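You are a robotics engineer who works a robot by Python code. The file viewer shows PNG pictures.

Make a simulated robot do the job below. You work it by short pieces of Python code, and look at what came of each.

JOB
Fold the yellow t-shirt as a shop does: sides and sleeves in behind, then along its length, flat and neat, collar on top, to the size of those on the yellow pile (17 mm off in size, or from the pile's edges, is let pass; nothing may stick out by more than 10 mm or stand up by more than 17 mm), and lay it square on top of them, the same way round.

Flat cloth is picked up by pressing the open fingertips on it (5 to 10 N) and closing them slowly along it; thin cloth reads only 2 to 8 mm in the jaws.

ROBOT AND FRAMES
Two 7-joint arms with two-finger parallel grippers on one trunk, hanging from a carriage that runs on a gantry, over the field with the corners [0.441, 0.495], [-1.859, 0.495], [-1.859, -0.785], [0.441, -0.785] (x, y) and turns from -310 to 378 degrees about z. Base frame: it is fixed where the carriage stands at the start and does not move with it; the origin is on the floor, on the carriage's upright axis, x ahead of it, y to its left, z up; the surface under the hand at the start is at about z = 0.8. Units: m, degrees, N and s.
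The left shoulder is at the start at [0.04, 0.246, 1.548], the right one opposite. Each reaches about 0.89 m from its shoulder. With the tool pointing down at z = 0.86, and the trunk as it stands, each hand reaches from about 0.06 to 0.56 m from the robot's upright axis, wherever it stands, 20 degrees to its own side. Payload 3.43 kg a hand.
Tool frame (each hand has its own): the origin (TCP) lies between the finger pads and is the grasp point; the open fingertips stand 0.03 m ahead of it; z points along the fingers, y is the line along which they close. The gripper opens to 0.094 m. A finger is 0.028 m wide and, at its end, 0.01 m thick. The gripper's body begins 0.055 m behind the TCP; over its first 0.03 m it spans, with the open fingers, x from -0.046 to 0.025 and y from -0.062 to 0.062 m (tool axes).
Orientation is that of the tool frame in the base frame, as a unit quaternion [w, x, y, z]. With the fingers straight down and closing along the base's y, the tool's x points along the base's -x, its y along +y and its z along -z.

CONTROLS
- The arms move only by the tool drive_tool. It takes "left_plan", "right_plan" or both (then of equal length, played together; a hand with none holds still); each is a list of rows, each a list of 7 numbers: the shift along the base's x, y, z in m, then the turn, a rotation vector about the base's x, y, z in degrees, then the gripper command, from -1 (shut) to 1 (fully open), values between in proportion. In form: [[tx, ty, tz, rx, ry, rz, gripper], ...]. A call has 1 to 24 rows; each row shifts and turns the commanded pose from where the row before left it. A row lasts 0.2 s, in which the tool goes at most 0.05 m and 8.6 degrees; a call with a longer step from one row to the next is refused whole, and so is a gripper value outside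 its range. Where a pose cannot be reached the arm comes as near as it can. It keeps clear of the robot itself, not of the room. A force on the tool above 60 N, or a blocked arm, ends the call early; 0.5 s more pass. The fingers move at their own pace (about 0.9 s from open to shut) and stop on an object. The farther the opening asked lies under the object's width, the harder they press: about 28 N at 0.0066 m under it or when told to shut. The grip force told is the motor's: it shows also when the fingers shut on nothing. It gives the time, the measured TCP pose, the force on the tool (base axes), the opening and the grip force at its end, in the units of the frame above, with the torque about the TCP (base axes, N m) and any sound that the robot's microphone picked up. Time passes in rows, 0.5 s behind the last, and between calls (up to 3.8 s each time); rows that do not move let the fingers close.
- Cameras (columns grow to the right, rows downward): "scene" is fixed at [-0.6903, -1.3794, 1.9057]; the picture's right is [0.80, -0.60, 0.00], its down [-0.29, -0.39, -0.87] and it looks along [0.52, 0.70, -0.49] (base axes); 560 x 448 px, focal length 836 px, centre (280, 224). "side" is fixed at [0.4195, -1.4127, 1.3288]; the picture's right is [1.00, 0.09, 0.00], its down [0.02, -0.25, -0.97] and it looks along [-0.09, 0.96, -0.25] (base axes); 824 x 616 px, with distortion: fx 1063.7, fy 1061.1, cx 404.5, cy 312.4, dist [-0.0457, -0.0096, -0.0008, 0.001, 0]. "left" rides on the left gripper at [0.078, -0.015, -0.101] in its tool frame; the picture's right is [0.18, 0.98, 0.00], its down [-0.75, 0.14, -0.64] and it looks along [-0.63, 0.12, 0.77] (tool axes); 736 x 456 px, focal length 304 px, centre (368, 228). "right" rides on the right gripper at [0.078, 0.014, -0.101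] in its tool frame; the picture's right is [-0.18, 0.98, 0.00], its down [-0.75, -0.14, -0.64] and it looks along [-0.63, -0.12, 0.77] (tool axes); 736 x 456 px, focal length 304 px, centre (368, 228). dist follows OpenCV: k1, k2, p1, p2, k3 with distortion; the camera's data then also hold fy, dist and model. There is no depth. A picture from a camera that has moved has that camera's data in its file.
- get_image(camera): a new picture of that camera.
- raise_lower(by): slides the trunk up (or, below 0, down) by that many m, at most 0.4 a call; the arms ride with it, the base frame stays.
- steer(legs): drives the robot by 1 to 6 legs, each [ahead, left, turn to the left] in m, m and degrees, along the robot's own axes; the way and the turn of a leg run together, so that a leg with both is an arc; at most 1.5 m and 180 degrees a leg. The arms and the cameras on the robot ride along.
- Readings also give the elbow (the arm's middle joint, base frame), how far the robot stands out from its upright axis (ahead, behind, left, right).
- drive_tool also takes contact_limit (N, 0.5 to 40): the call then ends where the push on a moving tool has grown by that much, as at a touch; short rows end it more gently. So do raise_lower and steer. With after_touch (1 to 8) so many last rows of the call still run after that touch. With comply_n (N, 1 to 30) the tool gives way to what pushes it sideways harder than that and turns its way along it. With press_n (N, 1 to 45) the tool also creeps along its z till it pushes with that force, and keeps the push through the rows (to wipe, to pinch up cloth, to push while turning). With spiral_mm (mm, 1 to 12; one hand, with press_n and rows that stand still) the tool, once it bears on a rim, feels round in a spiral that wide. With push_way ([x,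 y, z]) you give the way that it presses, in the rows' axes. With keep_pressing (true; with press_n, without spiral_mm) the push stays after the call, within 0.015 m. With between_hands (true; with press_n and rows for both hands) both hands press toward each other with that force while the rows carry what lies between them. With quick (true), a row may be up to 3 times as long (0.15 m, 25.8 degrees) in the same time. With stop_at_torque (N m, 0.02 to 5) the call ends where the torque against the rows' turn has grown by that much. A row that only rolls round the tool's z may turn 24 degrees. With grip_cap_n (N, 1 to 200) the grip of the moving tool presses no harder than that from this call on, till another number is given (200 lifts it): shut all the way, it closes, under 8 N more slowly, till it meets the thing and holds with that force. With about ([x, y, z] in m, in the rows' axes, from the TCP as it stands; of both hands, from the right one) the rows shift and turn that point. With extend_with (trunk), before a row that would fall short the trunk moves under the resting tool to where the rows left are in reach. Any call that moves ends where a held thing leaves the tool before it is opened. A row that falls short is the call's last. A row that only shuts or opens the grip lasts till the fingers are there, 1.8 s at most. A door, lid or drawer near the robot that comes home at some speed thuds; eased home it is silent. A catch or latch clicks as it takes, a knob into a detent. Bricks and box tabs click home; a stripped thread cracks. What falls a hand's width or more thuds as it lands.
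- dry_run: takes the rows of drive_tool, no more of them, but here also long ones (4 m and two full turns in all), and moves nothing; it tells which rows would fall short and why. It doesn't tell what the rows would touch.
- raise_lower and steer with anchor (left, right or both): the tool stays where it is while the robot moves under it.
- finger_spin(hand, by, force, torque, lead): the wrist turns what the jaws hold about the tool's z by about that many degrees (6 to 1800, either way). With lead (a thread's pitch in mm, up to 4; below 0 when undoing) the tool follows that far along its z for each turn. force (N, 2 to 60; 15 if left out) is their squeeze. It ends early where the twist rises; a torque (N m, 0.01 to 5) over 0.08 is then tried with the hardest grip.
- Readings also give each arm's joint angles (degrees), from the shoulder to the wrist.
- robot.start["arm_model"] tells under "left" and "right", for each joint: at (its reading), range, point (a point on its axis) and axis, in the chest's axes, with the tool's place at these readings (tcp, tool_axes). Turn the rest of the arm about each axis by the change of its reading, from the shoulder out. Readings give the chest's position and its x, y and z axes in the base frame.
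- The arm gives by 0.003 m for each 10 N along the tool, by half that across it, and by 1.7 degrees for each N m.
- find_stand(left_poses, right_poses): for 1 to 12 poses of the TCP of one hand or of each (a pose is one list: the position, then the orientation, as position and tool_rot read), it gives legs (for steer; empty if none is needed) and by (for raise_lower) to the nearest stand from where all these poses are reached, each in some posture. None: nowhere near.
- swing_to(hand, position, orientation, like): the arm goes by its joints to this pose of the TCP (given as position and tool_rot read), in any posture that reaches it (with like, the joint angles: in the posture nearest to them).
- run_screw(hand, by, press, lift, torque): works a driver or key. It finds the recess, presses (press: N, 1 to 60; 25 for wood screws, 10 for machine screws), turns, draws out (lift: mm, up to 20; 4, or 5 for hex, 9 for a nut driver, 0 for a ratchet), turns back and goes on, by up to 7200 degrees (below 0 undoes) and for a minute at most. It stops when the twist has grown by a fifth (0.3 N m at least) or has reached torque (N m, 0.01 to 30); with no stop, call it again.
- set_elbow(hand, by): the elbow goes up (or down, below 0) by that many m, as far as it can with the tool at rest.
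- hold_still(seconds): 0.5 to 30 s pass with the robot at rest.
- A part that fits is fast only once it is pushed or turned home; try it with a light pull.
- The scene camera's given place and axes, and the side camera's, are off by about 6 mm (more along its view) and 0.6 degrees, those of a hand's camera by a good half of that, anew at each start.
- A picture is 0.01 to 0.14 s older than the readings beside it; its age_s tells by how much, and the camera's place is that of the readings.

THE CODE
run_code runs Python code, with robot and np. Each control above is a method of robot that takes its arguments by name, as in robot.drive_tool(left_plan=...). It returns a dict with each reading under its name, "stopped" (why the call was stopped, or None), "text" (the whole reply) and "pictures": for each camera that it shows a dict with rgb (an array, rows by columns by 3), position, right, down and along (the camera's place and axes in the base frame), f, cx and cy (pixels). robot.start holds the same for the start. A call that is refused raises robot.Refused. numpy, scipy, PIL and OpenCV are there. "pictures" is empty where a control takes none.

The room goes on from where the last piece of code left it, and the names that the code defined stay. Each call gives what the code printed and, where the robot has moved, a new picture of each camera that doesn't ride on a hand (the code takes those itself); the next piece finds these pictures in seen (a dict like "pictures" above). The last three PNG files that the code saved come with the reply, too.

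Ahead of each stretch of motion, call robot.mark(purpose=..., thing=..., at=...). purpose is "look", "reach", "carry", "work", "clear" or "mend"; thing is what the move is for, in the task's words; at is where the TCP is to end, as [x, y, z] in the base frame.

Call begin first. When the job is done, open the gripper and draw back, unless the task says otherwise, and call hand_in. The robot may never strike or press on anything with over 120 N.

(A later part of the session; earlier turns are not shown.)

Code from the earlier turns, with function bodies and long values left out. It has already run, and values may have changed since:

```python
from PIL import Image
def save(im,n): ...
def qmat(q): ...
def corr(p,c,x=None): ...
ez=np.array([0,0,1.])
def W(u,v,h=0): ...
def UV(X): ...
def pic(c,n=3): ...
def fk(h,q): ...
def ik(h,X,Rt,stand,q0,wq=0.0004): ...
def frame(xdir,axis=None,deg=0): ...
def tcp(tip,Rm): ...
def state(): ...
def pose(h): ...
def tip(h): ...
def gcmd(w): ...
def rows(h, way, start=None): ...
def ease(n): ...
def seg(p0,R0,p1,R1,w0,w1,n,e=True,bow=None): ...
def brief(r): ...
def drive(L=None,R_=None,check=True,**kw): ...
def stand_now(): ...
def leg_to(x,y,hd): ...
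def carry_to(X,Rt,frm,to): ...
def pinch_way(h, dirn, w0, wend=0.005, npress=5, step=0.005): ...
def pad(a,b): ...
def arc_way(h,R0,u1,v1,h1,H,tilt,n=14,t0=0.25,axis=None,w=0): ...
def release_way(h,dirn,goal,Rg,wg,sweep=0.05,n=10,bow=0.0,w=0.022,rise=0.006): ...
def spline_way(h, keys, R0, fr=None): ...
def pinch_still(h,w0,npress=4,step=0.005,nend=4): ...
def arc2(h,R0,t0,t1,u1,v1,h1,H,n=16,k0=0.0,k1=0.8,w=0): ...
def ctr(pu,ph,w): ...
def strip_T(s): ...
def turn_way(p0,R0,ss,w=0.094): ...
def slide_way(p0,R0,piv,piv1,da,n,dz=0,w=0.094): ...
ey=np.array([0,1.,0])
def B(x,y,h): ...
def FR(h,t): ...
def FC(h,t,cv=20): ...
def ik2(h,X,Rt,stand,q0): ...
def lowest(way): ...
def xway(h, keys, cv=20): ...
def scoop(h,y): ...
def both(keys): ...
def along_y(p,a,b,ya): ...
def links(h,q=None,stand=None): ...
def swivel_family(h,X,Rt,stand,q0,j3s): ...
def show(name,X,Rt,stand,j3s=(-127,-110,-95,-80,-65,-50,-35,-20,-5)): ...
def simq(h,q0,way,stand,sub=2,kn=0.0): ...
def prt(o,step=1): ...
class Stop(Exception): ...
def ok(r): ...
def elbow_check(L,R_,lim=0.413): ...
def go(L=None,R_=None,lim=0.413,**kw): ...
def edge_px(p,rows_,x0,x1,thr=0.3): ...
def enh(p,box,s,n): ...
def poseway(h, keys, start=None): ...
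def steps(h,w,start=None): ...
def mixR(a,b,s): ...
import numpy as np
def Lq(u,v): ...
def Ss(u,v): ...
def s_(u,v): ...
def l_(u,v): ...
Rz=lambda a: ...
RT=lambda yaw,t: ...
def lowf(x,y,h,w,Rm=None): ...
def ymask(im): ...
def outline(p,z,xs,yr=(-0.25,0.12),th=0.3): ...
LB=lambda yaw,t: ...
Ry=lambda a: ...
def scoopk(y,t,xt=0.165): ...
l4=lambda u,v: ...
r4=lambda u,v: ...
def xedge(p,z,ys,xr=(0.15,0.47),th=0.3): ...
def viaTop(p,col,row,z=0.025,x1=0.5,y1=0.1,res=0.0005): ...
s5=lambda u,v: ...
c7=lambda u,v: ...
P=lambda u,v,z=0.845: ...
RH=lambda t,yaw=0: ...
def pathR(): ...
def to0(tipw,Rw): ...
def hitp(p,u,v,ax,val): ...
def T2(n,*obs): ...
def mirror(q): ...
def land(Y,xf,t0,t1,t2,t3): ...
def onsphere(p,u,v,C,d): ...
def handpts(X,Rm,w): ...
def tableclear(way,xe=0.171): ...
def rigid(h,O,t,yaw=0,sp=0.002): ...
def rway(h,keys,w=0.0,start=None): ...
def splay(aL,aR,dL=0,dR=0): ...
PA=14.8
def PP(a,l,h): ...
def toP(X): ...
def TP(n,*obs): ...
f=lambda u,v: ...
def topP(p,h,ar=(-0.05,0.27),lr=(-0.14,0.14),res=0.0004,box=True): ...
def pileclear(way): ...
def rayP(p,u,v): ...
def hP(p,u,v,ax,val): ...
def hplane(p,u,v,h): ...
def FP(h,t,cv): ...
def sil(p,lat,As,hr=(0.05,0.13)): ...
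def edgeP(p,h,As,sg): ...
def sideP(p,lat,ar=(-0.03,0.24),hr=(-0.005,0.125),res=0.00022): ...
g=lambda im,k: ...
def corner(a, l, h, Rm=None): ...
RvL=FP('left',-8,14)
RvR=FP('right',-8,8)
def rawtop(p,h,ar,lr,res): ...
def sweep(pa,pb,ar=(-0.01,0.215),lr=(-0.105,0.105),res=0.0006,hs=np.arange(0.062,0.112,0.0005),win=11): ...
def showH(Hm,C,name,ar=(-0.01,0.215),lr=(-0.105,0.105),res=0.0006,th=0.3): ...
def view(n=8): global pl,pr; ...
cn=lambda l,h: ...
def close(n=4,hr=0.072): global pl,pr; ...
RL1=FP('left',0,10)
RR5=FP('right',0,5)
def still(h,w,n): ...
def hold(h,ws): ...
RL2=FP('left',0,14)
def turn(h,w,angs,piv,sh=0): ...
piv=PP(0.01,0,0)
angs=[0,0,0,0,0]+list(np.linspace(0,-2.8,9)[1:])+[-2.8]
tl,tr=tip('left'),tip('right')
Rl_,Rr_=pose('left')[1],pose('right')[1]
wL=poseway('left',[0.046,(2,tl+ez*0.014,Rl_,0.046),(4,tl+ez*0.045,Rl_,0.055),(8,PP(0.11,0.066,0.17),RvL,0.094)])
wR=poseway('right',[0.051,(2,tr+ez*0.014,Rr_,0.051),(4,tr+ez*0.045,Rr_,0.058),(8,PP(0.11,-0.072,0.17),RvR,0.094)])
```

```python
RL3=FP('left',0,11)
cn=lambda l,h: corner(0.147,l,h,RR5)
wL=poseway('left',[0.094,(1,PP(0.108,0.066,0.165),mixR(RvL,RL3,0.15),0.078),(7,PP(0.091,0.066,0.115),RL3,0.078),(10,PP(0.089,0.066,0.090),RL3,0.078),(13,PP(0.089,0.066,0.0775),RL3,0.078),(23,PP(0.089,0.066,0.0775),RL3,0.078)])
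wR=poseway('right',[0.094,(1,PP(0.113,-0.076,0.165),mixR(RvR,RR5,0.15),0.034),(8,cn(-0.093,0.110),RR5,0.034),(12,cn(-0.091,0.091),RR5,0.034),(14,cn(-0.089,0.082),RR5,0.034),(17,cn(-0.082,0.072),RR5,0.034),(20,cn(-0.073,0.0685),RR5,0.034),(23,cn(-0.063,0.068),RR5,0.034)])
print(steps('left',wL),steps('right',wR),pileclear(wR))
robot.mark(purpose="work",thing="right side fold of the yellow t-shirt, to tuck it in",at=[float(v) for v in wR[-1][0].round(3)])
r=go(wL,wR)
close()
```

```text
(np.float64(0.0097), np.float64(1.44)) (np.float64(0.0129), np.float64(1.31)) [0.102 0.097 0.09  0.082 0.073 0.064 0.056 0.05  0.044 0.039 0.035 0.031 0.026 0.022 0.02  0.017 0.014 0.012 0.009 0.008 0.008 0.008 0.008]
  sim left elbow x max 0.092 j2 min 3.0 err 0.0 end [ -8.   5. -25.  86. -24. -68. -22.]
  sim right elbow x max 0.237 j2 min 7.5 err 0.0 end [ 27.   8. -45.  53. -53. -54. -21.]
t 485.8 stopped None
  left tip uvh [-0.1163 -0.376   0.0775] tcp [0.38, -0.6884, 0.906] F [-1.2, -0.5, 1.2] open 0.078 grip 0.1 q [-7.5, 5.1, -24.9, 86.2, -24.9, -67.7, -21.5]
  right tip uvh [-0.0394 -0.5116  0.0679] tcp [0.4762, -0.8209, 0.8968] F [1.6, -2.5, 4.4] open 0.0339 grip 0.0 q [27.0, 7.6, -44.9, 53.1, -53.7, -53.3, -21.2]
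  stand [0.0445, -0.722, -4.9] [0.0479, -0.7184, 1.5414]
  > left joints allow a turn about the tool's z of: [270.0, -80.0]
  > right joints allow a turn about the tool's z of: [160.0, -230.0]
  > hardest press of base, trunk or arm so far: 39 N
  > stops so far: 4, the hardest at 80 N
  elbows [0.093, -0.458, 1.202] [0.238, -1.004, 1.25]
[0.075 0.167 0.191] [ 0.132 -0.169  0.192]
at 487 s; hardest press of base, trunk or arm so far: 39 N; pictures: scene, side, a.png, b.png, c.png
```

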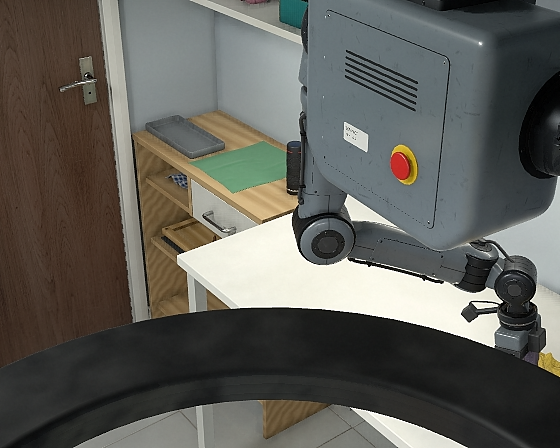

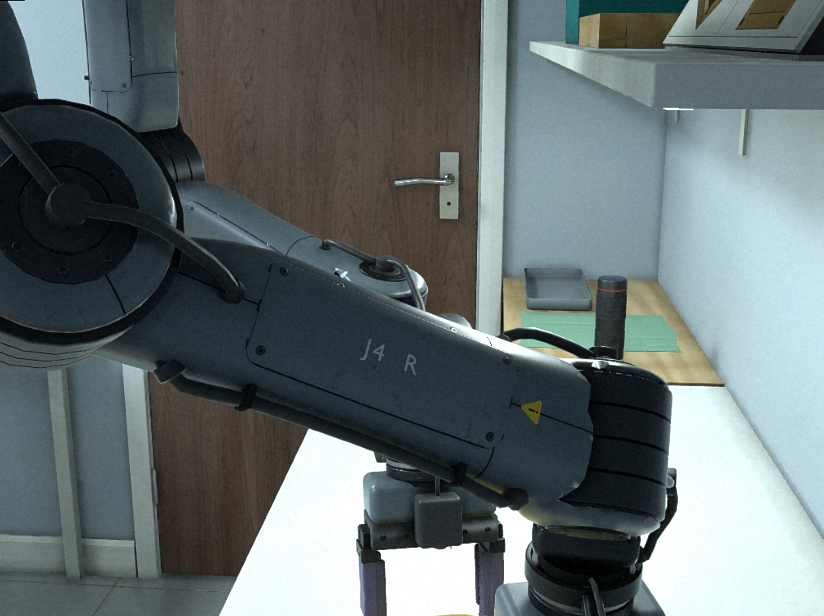

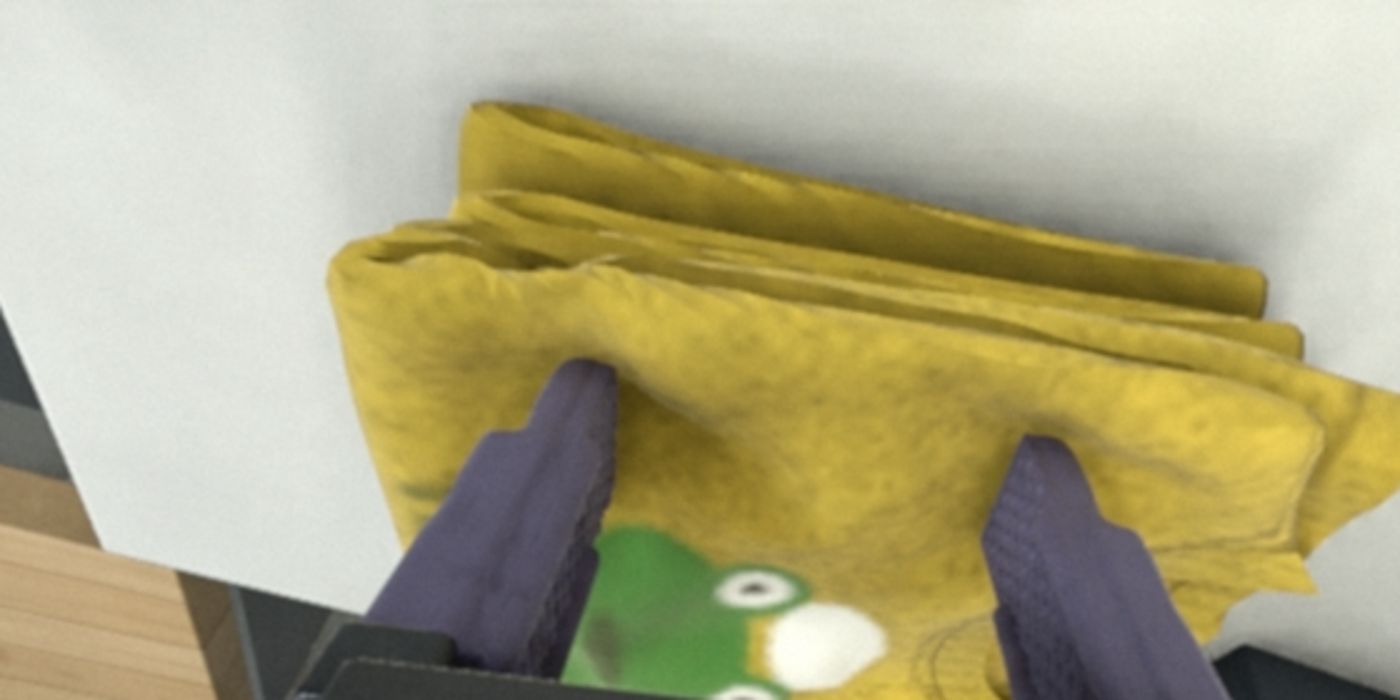

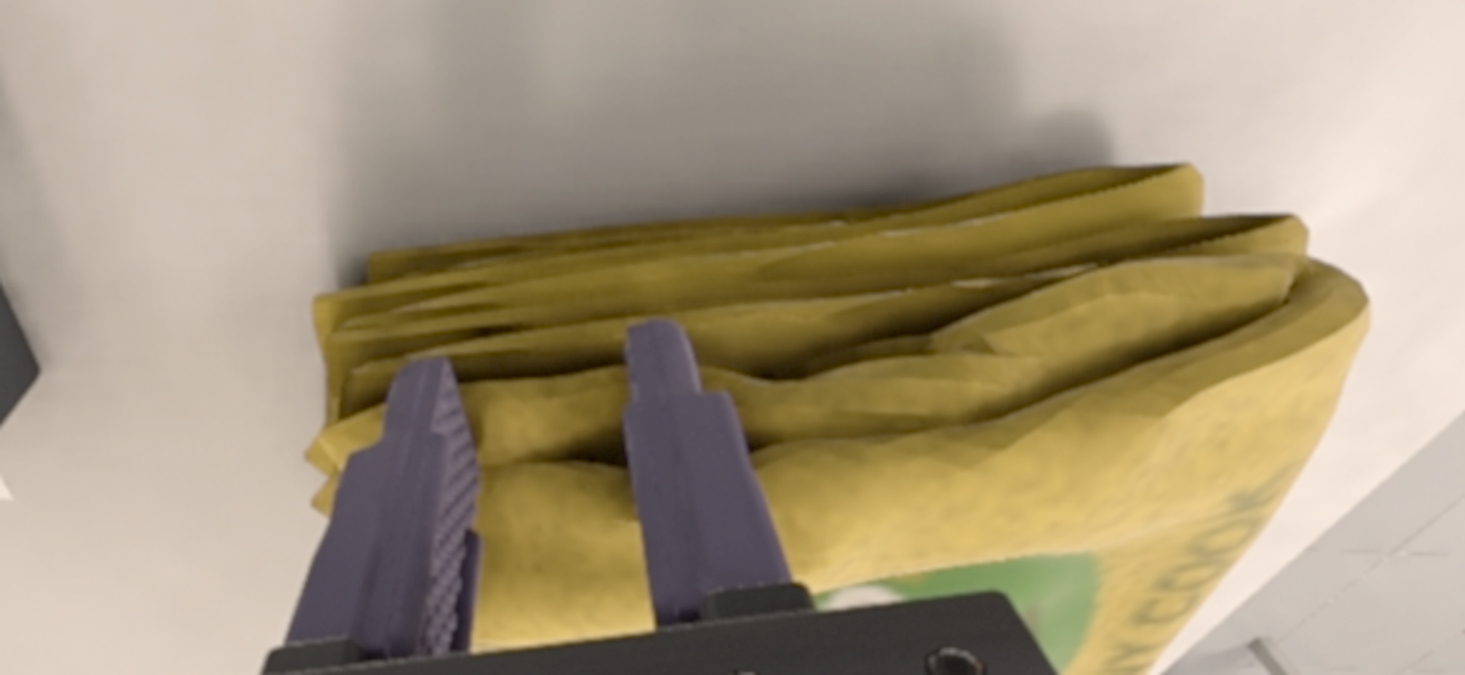

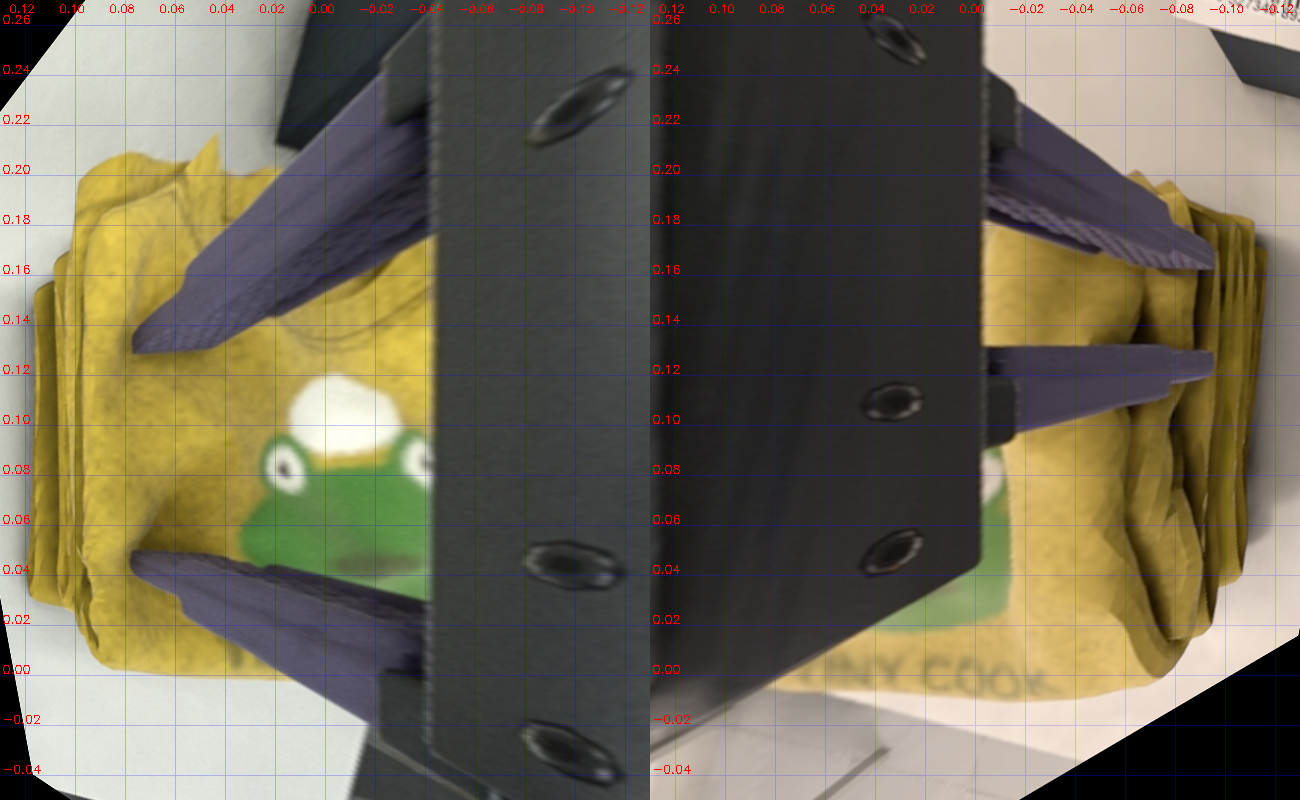

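```python
wR=poseway('right',[0.034,(2,cn(-0.065,0.078),RR5,0.034),(4,cn(-0.082,0.092),RR5,0.034),(6,cn(-0.083,0.116),RR5,0.05),(7,PP(0.138,-0.090,0.122),RR5,0.074),(12,PP(0.104,-0.056,0.114),RR5,0.074),(15,PP(0.102,-0.056,0.092),RR5,0.074),(18,PP(0.102,-0.058,0.080),RR5,0.074)])
print(steps('right',wR))
robot.mark(purpose="work",thing="folded yellow t-shirt, to press it flat",at=[float(v) for v in wR[-1][0].round(3)])
r=go(None,wR)
r=go(still('left',0.078,6),still('right',0.074,6),press_n=9)
print(toP(tip('left')),toP(tip('right')))
tl,tr=tip('left'),tip('right'); Rl_,Rr_=pose('left')[1],pose('right')[1]
wL=poseway('left',[0.078,(2,tl+ez*0.014,Rl_,0.078),(4,tl+ez*0.045,Rl_,0.08),(8,PP(0.11,0.066,0.17),RvL,0.094)])
wR=poseway('right',[0.074,(2,tr+ez*0.014,Rr_,0.074),(4,tr+ez*0.045,Rr_,0.078),(8,PP(0.11,-0.072,0.17),RvR,0.094)])
robot.mark(purpose="clear",thing="folded yellow t-shirt",at=[float(v) for v in wR[-1][0].round(3)])
r=go(wL,wR)
V11=view(10)
```

```text
(np.float64(0.0135), np.float64(0.17))
  sim right elbow x max 0.236 j2 min 7.9 err 0.0 end [ 20.  12. -45.  68. -58. -58. -13.]
t 491.1 stopped None
  left tip uvh [-0.1166 -0.3756  0.0775] tcp [0.3797, -0.6881, 0.906] F [-0.9, -0.6, 1.5] open 0.078 grip 0.2 q [-7.5, 5.1, -24.9, 86.3, -25.0, -67.7, -21.4]
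  right tip uvh [-0.0893 -0.4951  0.0787] tcp [0.4246, -0.8109, 0.9076] F [2.7, -0.7, 4.4] open 0.0735 grip 0.1 q [19.4, 11.1, -44.3, 67.4, -58.2, -59.1, -13.5]
  stand [0.0445, -0.722, -4.9] [0.0477, -0.7182, 1.5412]
  > right joints allow a turn about the tool's z of: [200.0, -230.0]
  > hardest press of base, trunk or arm so far: 39 N
  > stops so far: 4, the hardest at 80 N
  elbows [0.093, -0.458, 1.202] [0.196, -1.022, 1.231]
  sim left elbow x max 0.094 j2 min 5.1 err 0.0 end [ -7.   5. -25.  86. -25. -68. -21.]
  sim right elbow x max 0.196 j2 min 11.1 err 0.0 end [ 19.  11. -44.  67. -58. -59. -14.]
t 492.6 stopped None
  left tip uvh [-0.1161 -0.3759  0.0747] tcp [0.3803, -0.6884, 0.9032] F [-2.4, 1.4, 8.1] open 0.078 grip 0.2 q [-7.2, 5.1, -25.2, 85.5, -24.6, -67.4, -21.5]
  right tip uvh [-0.0887 -0.4949  0.0752] tcp [0.4253, -0.8107, 0.9041] F [2.3, -0.4, 7.3] open 0.0735 grip 0.1 q [19.7, 11.0, -44.7, 66.4, -57.4, -58.5, -14.2]
  stand [0.0445, -0.722, -4.9] [0.0478, -0.718, 1.5412]
  > left joints allow a turn about the tool's z of: [270.0, -80.0]
  > right joints allow a turn about the tool's z of: [190.0, -230.0]
  > hardest press of base, trunk or arm so far: 39 N
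  > stops so far: 4, the hardest at 80 N
  elbows [0.095, -0.458, 1.202] [0.198, -1.021, 1.232]
[0.0893 0.0655 0.0747] [ 0.1015 -0.056   0.0752]
  sim left elbow x max 0.093 j2 min 2.7 err 0.0 end [-12.   8. -25. 105. -26. -74. -19.]
  sim right elbow x max 0.197 j2 min 10.1 err 0.0 end [ 15.  16. -33.  89. -75. -62.  -2.]
t 495.1 stopped None
  left tip uvh [-0.096  -0.373   0.1669] tcp [0.3952, -0.6823, 0.9947] F [-1.0, 0.5, -2.1] open 0.0939 grip 0.1 q [-11.3, 9.4, -25.6, 105.0, -25.2, -73.4, -18.4]
  right tip uvh [-0.079  -0.5099  0.1682] tcp [0.433, -0.8268, 0.9966] F [1.0, -1.4, -0.1] open 0.0936 grip 0.0 q [14.6, 16.0, -34.1, 88.6, -73.9, -61.9, -2.6]
  stand [0.0445, -0.722, -4.9] [0.0476, -0.7182, 1.5411]
  > left joints allow a turn about the tool's z of: [270.0, -110.0]
  > right joints allow a turn about the tool's z of: [280.0, -230.0]
  > hardest press of base, trunk or arm so far: 39 N
  > stops so far: 4, the hardest at 80 N
  elbows [0.073, -0.431, 1.206] [0.169, -1.052, 1.228]
[0.08  0.174 0.271] [ 0.076 -0.168  0.285]
at 495 s; hardest press of base, trunk or arm so far: 39 N; pictures: scene, side, a.png, b.png, c.png
```

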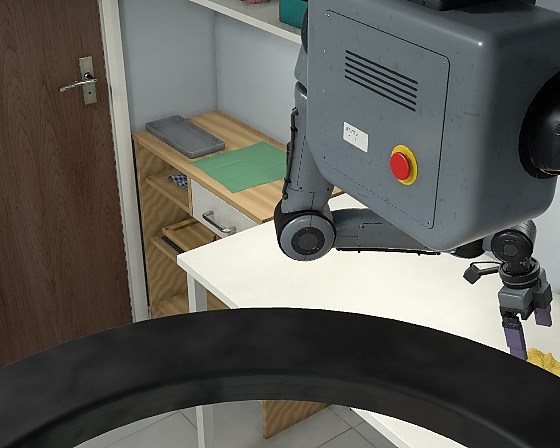

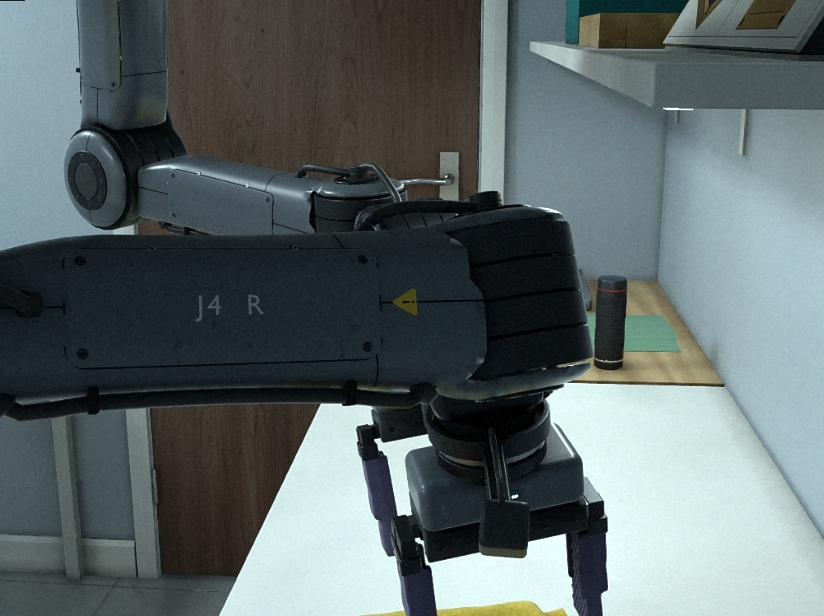

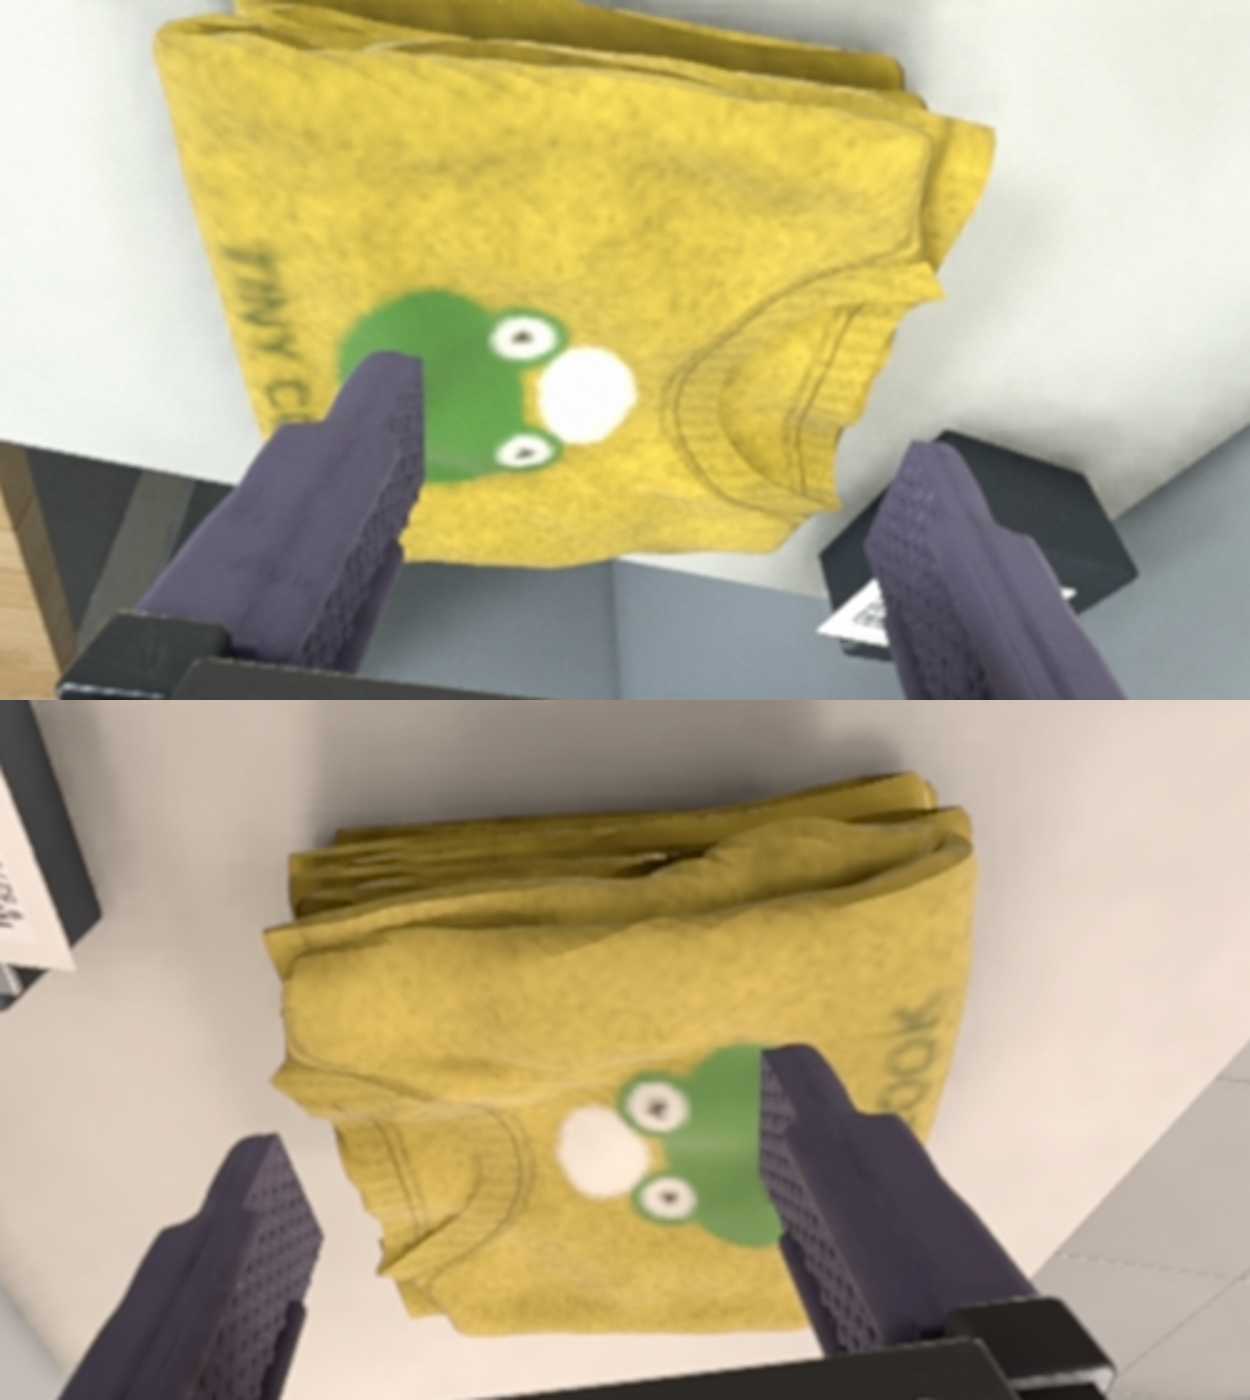

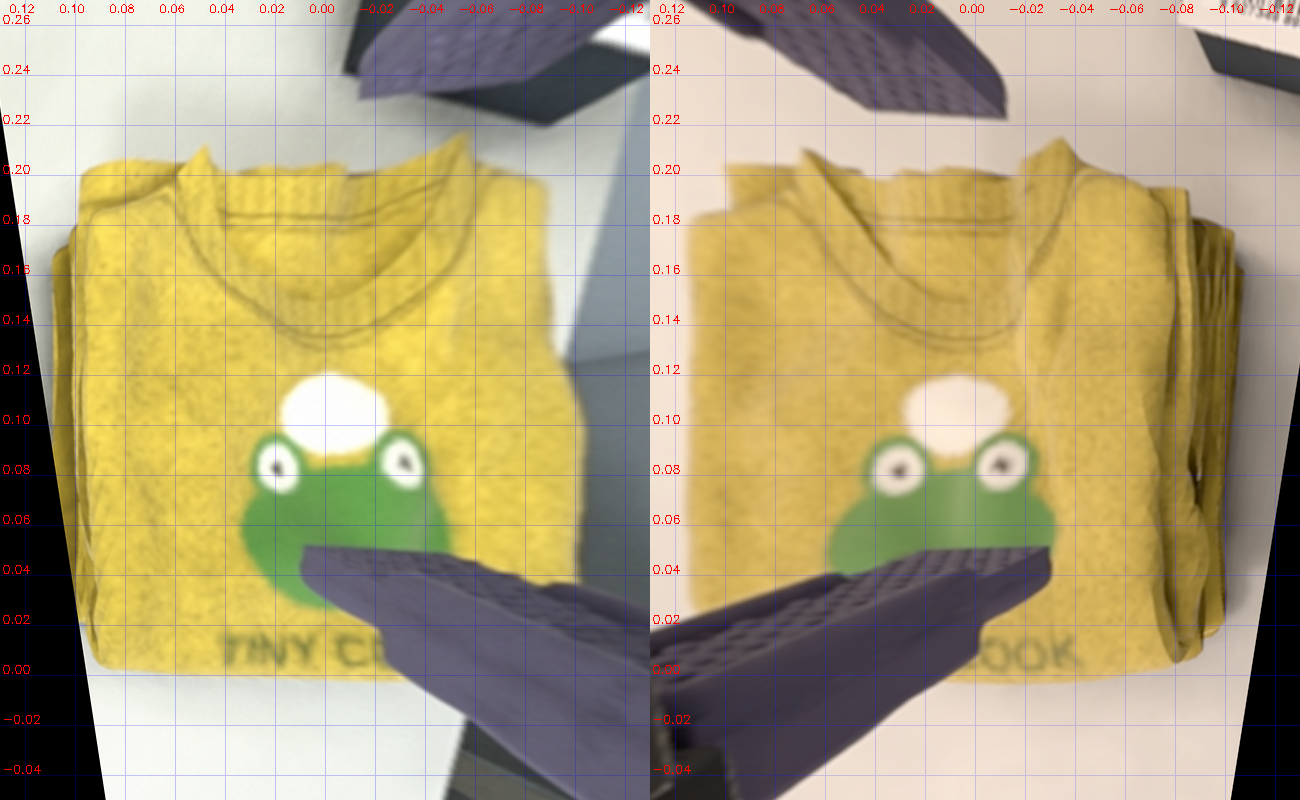

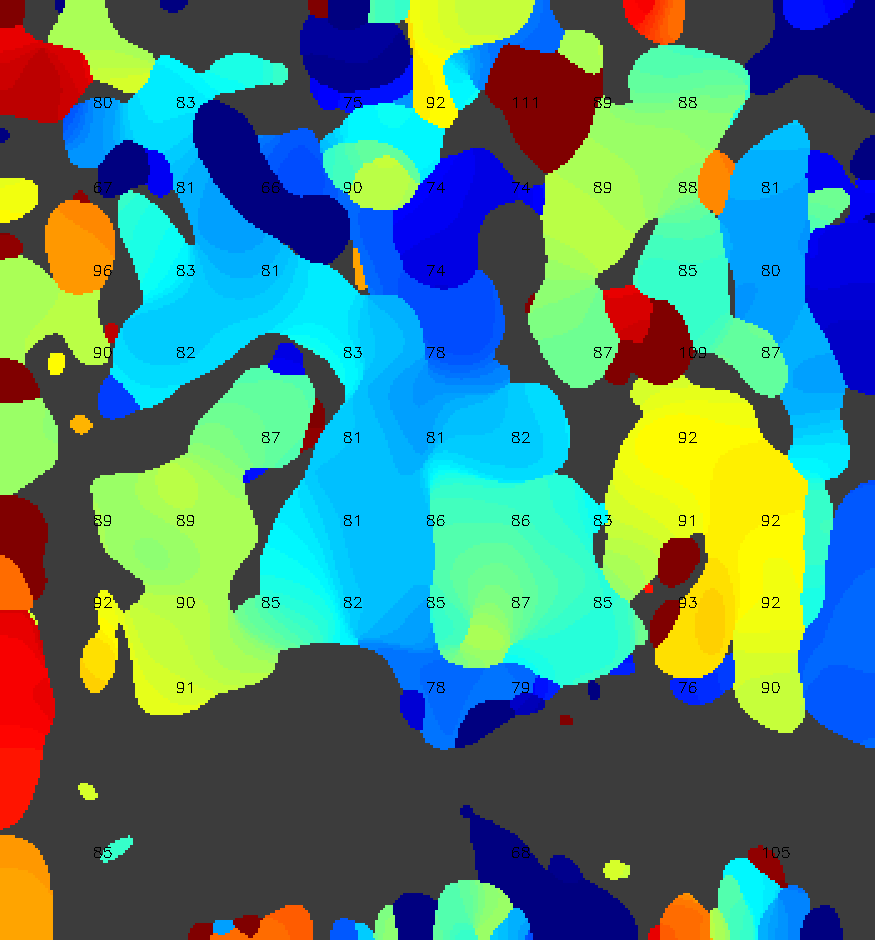

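```python
RbL=FP('left',-14,17); RbR=FP('right',-14,12)
wL=poseway('left',[0.094,(3,PP(0.075,0.070,0.172),mixR(RvL,RbL,0.3),0.094),(8,PP(-0.015,0.078,0.175),RbL,0.094)])
wR=poseway('right',[0.094,(3,PP(0.075,-0.075,0.172),mixR(RvR,RbR,0.3),0.094),(8,PP(-0.015,-0.080,0.175),RbR,0.094)])
robot.mark(purpose="clear",thing="folded yellow t-shirt",at=[float(v) for v in wR[-1][0].round(3)])
r=go(wL,wR)
pl=pic('left',10); pr=pic('right',10); V12=dict(pl=pl,pr=pr)
im=Image.new('RGB',(1472,1160)); im.paste(Image.fromarray(pl['rgb']).crop((0,0,736,290)).resize((1472,580),Image.BICUBIC),(0,0)); im.paste(Image.fromarray(g(pr['rgb'],0.7)).crop((0,0,736,290)).resize((1472,580),Image.BICUBIC),(0,580)); im.save('a.png')
save(np.hstack([topP(pl,0.08,lr=(-0.13,0.13)),g(topP(pr,0.08,lr=(-0.13,0.13)),0.7)]),'b.png')
Hm,C=sweep(pl,pr); showH(Hm,C,'c.png'); print(toP(pl['position']).round(3),toP(pr['position']).round(3))
```

```text
sim left elbow x max 0.116 j2 min 11.3 err 0.0 end [ -3.  32. -73. 117.  23. -67. -18.]
  sim right elbow x max 0.158 j2 min 17.3 err 0.0 end [ -8.  34. -33. 114. -55. -54. -12.]
t 497.3 stopped None
  left tip uvh [-0.2211 -0.3769  0.1754] tcp [0.2687, -0.7017, 1.0022] F [-2.0, -1.4, -0.5] open 0.0939 grip 0.1 q [-1.7, 33.1, -73.5, 116.7, 20.8, -66.9, -16.0]
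  right tip uvh [-0.201  -0.5339  0.1747] tcp [0.3129, -0.8695, 1.0022] F [1.6, 0.0, 1.0] open 0.0936 grip 0.1 q [-8.0, 34.4, -32.5, 114.2, -54.8, -54.2, -12.7]
  stand [0.0446, -0.722, -4.9] [0.0477, -0.7182, 1.5413]
  > left joints allow a turn about the tool's z of: [290.0, -150.0]
  > right joints allow a turn about the tool's z of: [150.0, -180.0]
  > hardest press of base, trunk or arm so far: 39 N
  > stops so far: 4, the hardest at 80 N
  elbows [0.121, -0.317, 1.241] [0.038, -1.143, 1.251]
[-0.052  0.192  0.27 ] [-0.058 -0.185  0.281]
at 497 s; hardest press of base, trunk or arm so far: 39 N; pictures: scene, side, a.png, b.png, c.png
```

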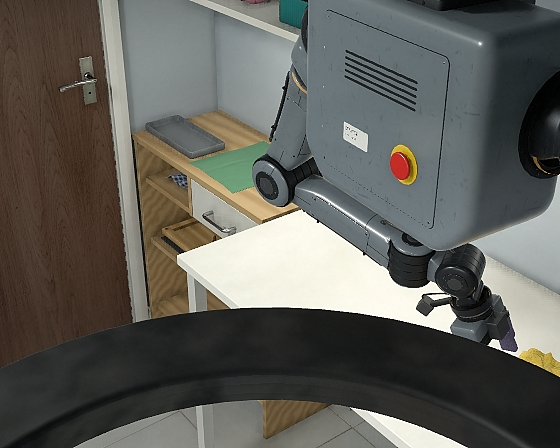

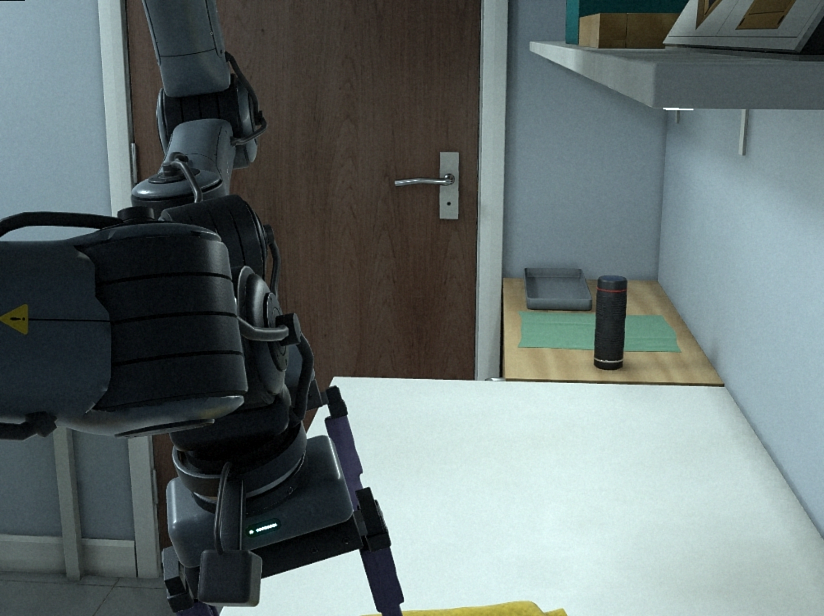

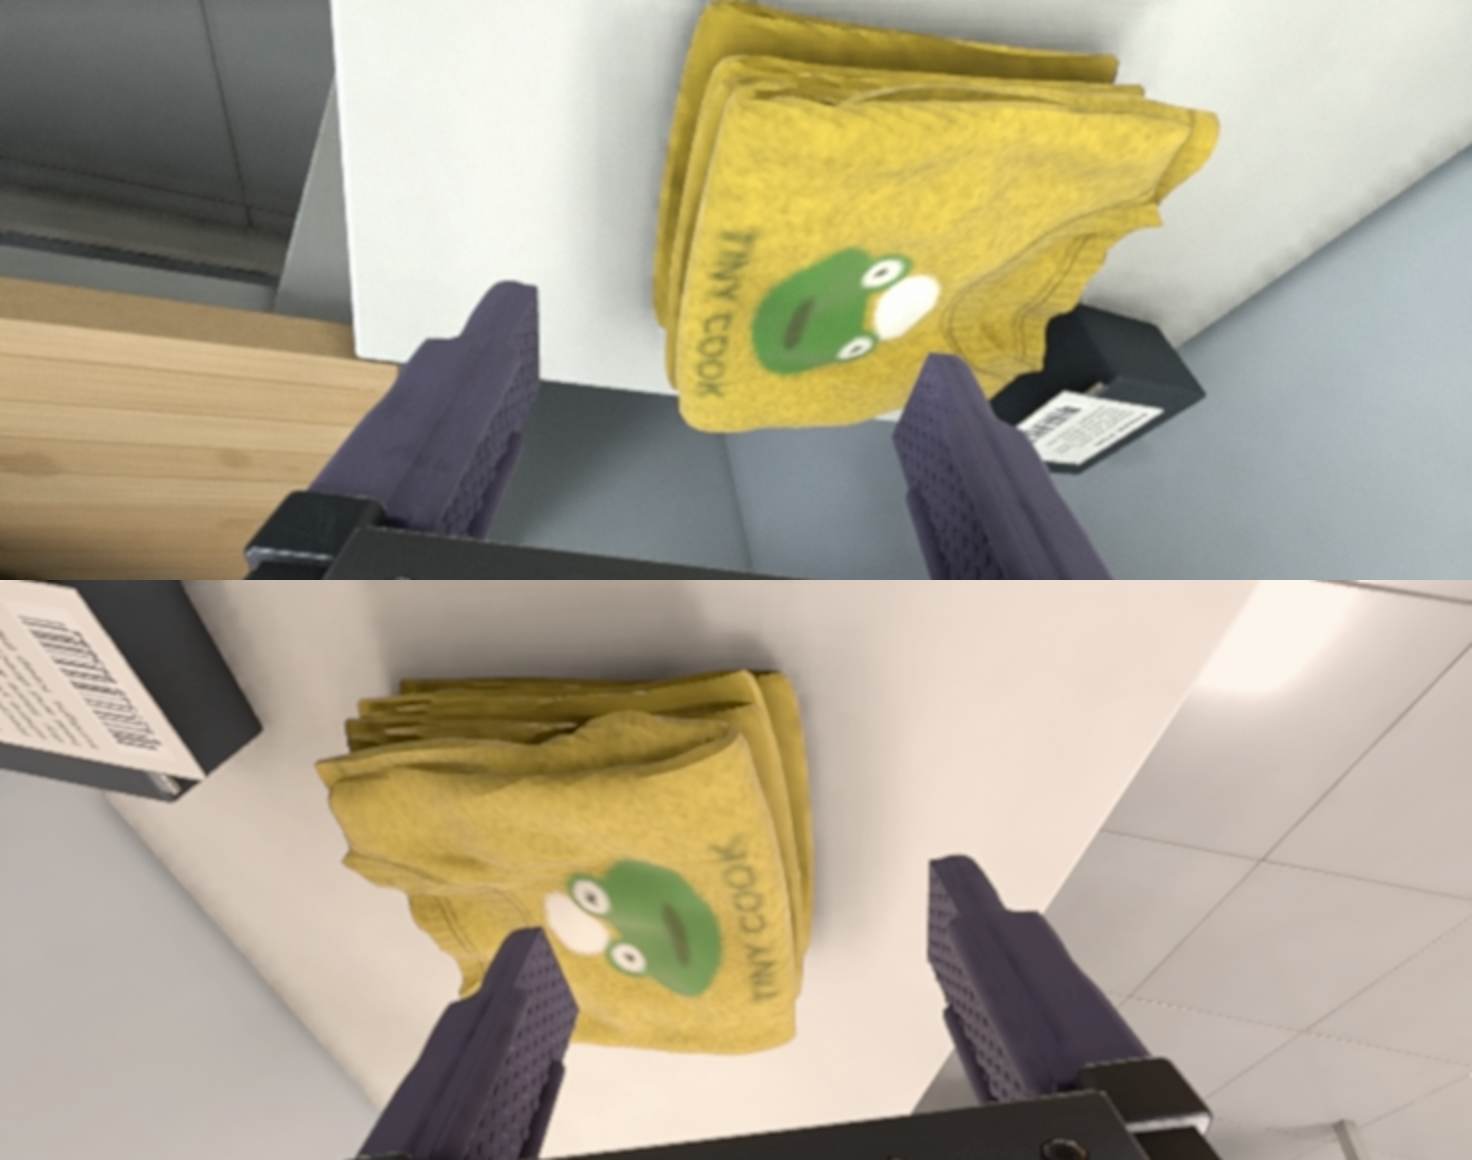

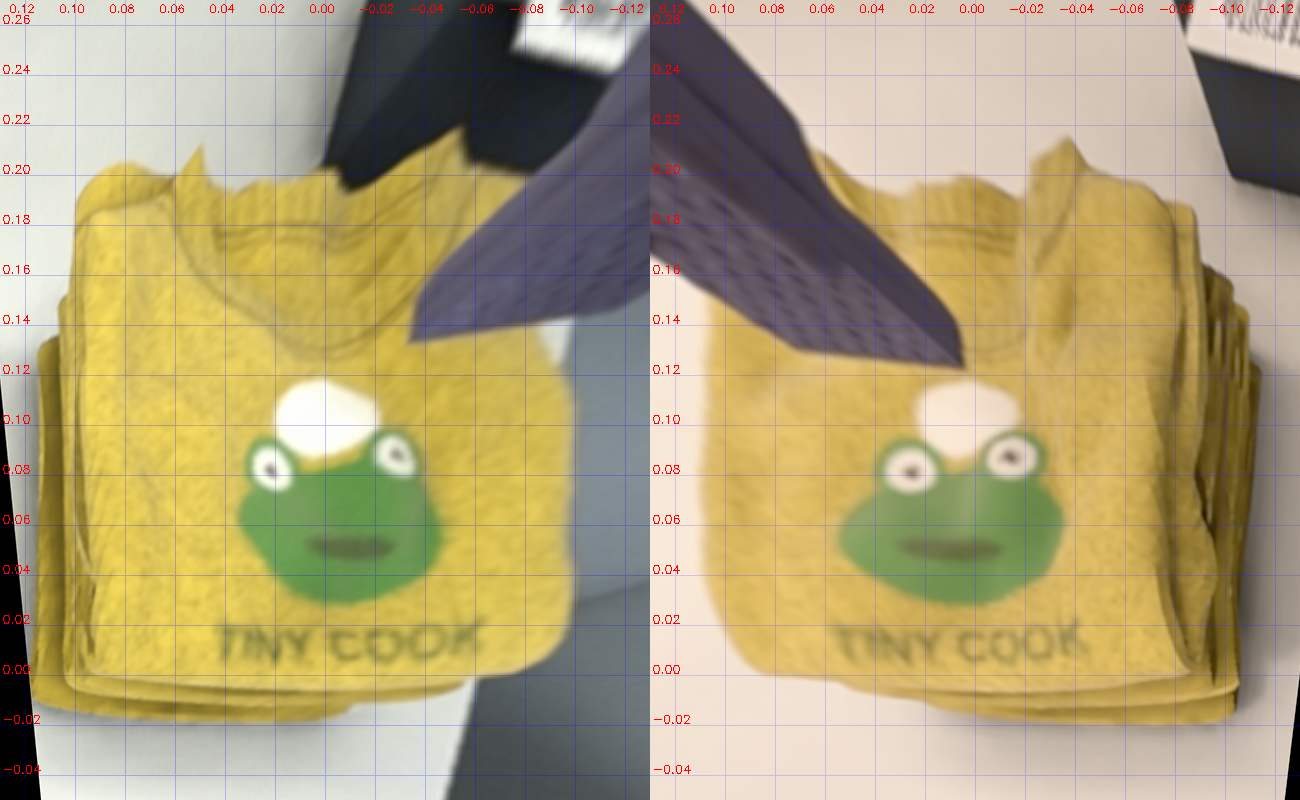

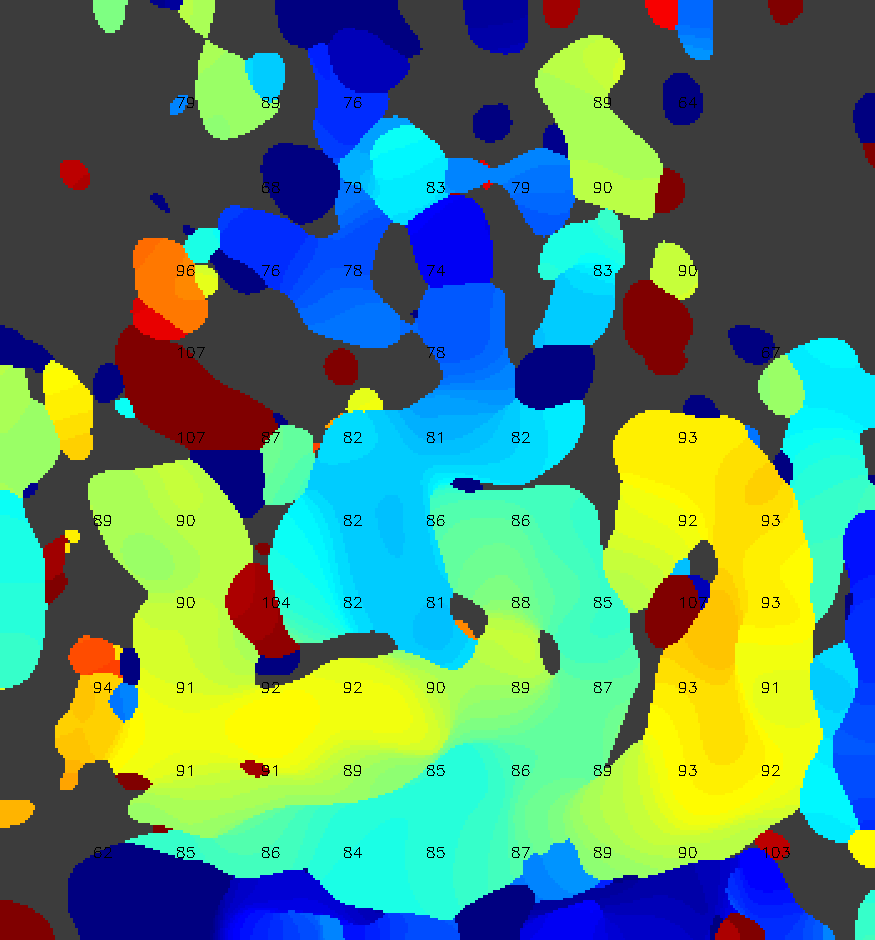

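```python
pl,pr=V11['pl'],V11['pr']
save(np.hstack([topP(pl,0.08,ar=(0.13,0.23),lr=(0.02,0.12),res=0.00015),g(topP(pr,0.08,ar=(0.13,0.23),lr=(-0.11,-0.01),res=0.00015),0.7)]),'a.png')
F2=lambda u,v,x0=100,s=2.5,y0=0:(x0+(u+.5)/s-.5,(v-y0+.5)/s-.5)
TP('hem L',(V11['pl'],*F2(993,131)),(V12['pl'],*f(1213,113)))
TP('sh L',(V11['pl'],*F2(928,136)),(V12['pl'],*f(1187,123)))
TP('neck L',(V11['pl'],*F2(942,297)),(V12['pl'],*f(1162,226)),(V11['pr'],*F2(378,1273,160,2.5,700)))
TP('hem R',(V11['pr'],*F2(263,931,160,2.5,700)),(V12['pr'],*f(317,765-580)))
TP('sh R',(V11['pr'],*F2(290,962,160,2.5,700)),(V12['pr'],*f(332,792-580)))
TP('neck R',(V11['pr'],*F2(271,1080,160,2.5,700)),(V12['pr'],*f(342,860-580)),(V11['pl'],*F2(839,510)))
TP('pile2 R',(V11['pr'],*F2(290,855,160,2.5,700)),(V12['pr'],*f(360,702-580)))
TP('pile2 L',(V11['pl'],*F2(921,98)),(V12['pl'],*f(1142,87)))
TP('pile1 L',(V11['pl'],*F2(900,60)),(V12['pl'],*f(1115,57)))
x_,y_,h_=stand_now(); stn=(x_,y_,h_,state()['chest position'][2]-1.548)
for st in (stn,(stn[0]+0.03,stn[1]-0.03,12,stn[3]),(stn[0]+0.05,stn[1]-0.10,14.8,stn[3])):
  for cv in (14,20):
    Rf=FP('left',12,cv); s=carry_to(*pose('left'),stn,st)
    w=poseway('left',[0.094,(10,PP(0.175,0.076,0.12),Rf,0.058),(14,PP(0.181,0.076,0.072),Rf,0.058)],start=s)
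    o=simq('left',state()['left_joint angles'],w,st); print(np.round(st,3),cv,o[9][0].round(0),o[-1][0].round(0),round(o[-1][1],4),links('left',o[9][0],st)[3:6].round(3).tolist())
```

```text
hem L alh [0.2056 0.0935 0.0667] [0.4, 0.4]
sh L alh [0.1813 0.0951 0.0794] [0.2, 0.1]
neck L alh [0.2031 0.0549 0.0864] [1.1, 0.8, 0.6]
hem R alh [ 0.1959 -0.0828  0.0716] [0.8, 0.7]
sh R alh [ 0.1861 -0.0764  0.0818] [1.7, 1.6]
neck R alh [ 0.2077 -0.0422  0.0859] [0.7, 1.3, 1.5]
pile2 R alh [ 0.2016 -0.0873  0.0238] [0.2, 0.2]
pile2 L alh [0.1981 0.0861 0.0338] [0.9, 0.8]
pile1 L alh [0.1983 0.0865 0.0093] [1.0, 0.9]
[ 0.048 -0.718 -4.773 -0.007] 14 [  6. -12.  10.  75. -48. -85. -29.] [  9.  -6.   4.  63. -41. -74. -31.] 0.0 [[0.165, -0.545, 1.213], [0.436, -0.544, 1.126], [0.491, -0.599, 1.128]]
[ 0.048 -0.718 -4.773 -0.007] 20 [  8.  -7.  11.  70. -68. -76. -11.] [ 10.  -2.   3.  60. -55. -65. -20.] 0.0 [[0.181, -0.52, 1.212], [0.449, -0.509, 1.117], [0.484, -0.578, 1.121]]
[ 0.078 -0.748 12.    -0.007] 14 [  8. -14.  -4.  69. -38. -86. -41.] [ 13. -11.  -8.  55. -33. -75. -44.] 0.0 [[0.156, -0.565, 1.22], [0.426, -0.556, 1.13], [0.491, -0.599, 1.128]]
[ 0.078 -0.748 12.    -0.007] 20 [  8. -15.   4.  67. -50. -83. -36.] [ 13. -10.  -3.  54. -42. -72. -40.] 0.0 [[0.159, -0.565, 1.221], [0.423, -0.53, 1.119], [0.484, -0.578, 1.121]]
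[ 0.098 -0.818 14.8   -0.007] 14 [  7. -13.   5.  71. -49. -89. -42.] [ 11.  -7.  -2.  58. -42. -78. -44.] 0.0 [[0.162, -0.621, 1.217], [0.425, -0.558, 1.126], [0.491, -0.599, 1.128]]
[ 0.098 -0.818 14.8   -0.007] 20 [ 10. -12.  12.  66. -65. -86. -31.] [ 13.  -6.   2.  54. -53. -73. -37.] 0.0 [[0.176, -0.612, 1.22], [0.426, -0.527, 1.113], [0.484, -0.578, 1.121]]
at 497 s; hardest press of base, trunk or arm so far: 39 N; pictures: a.png
```

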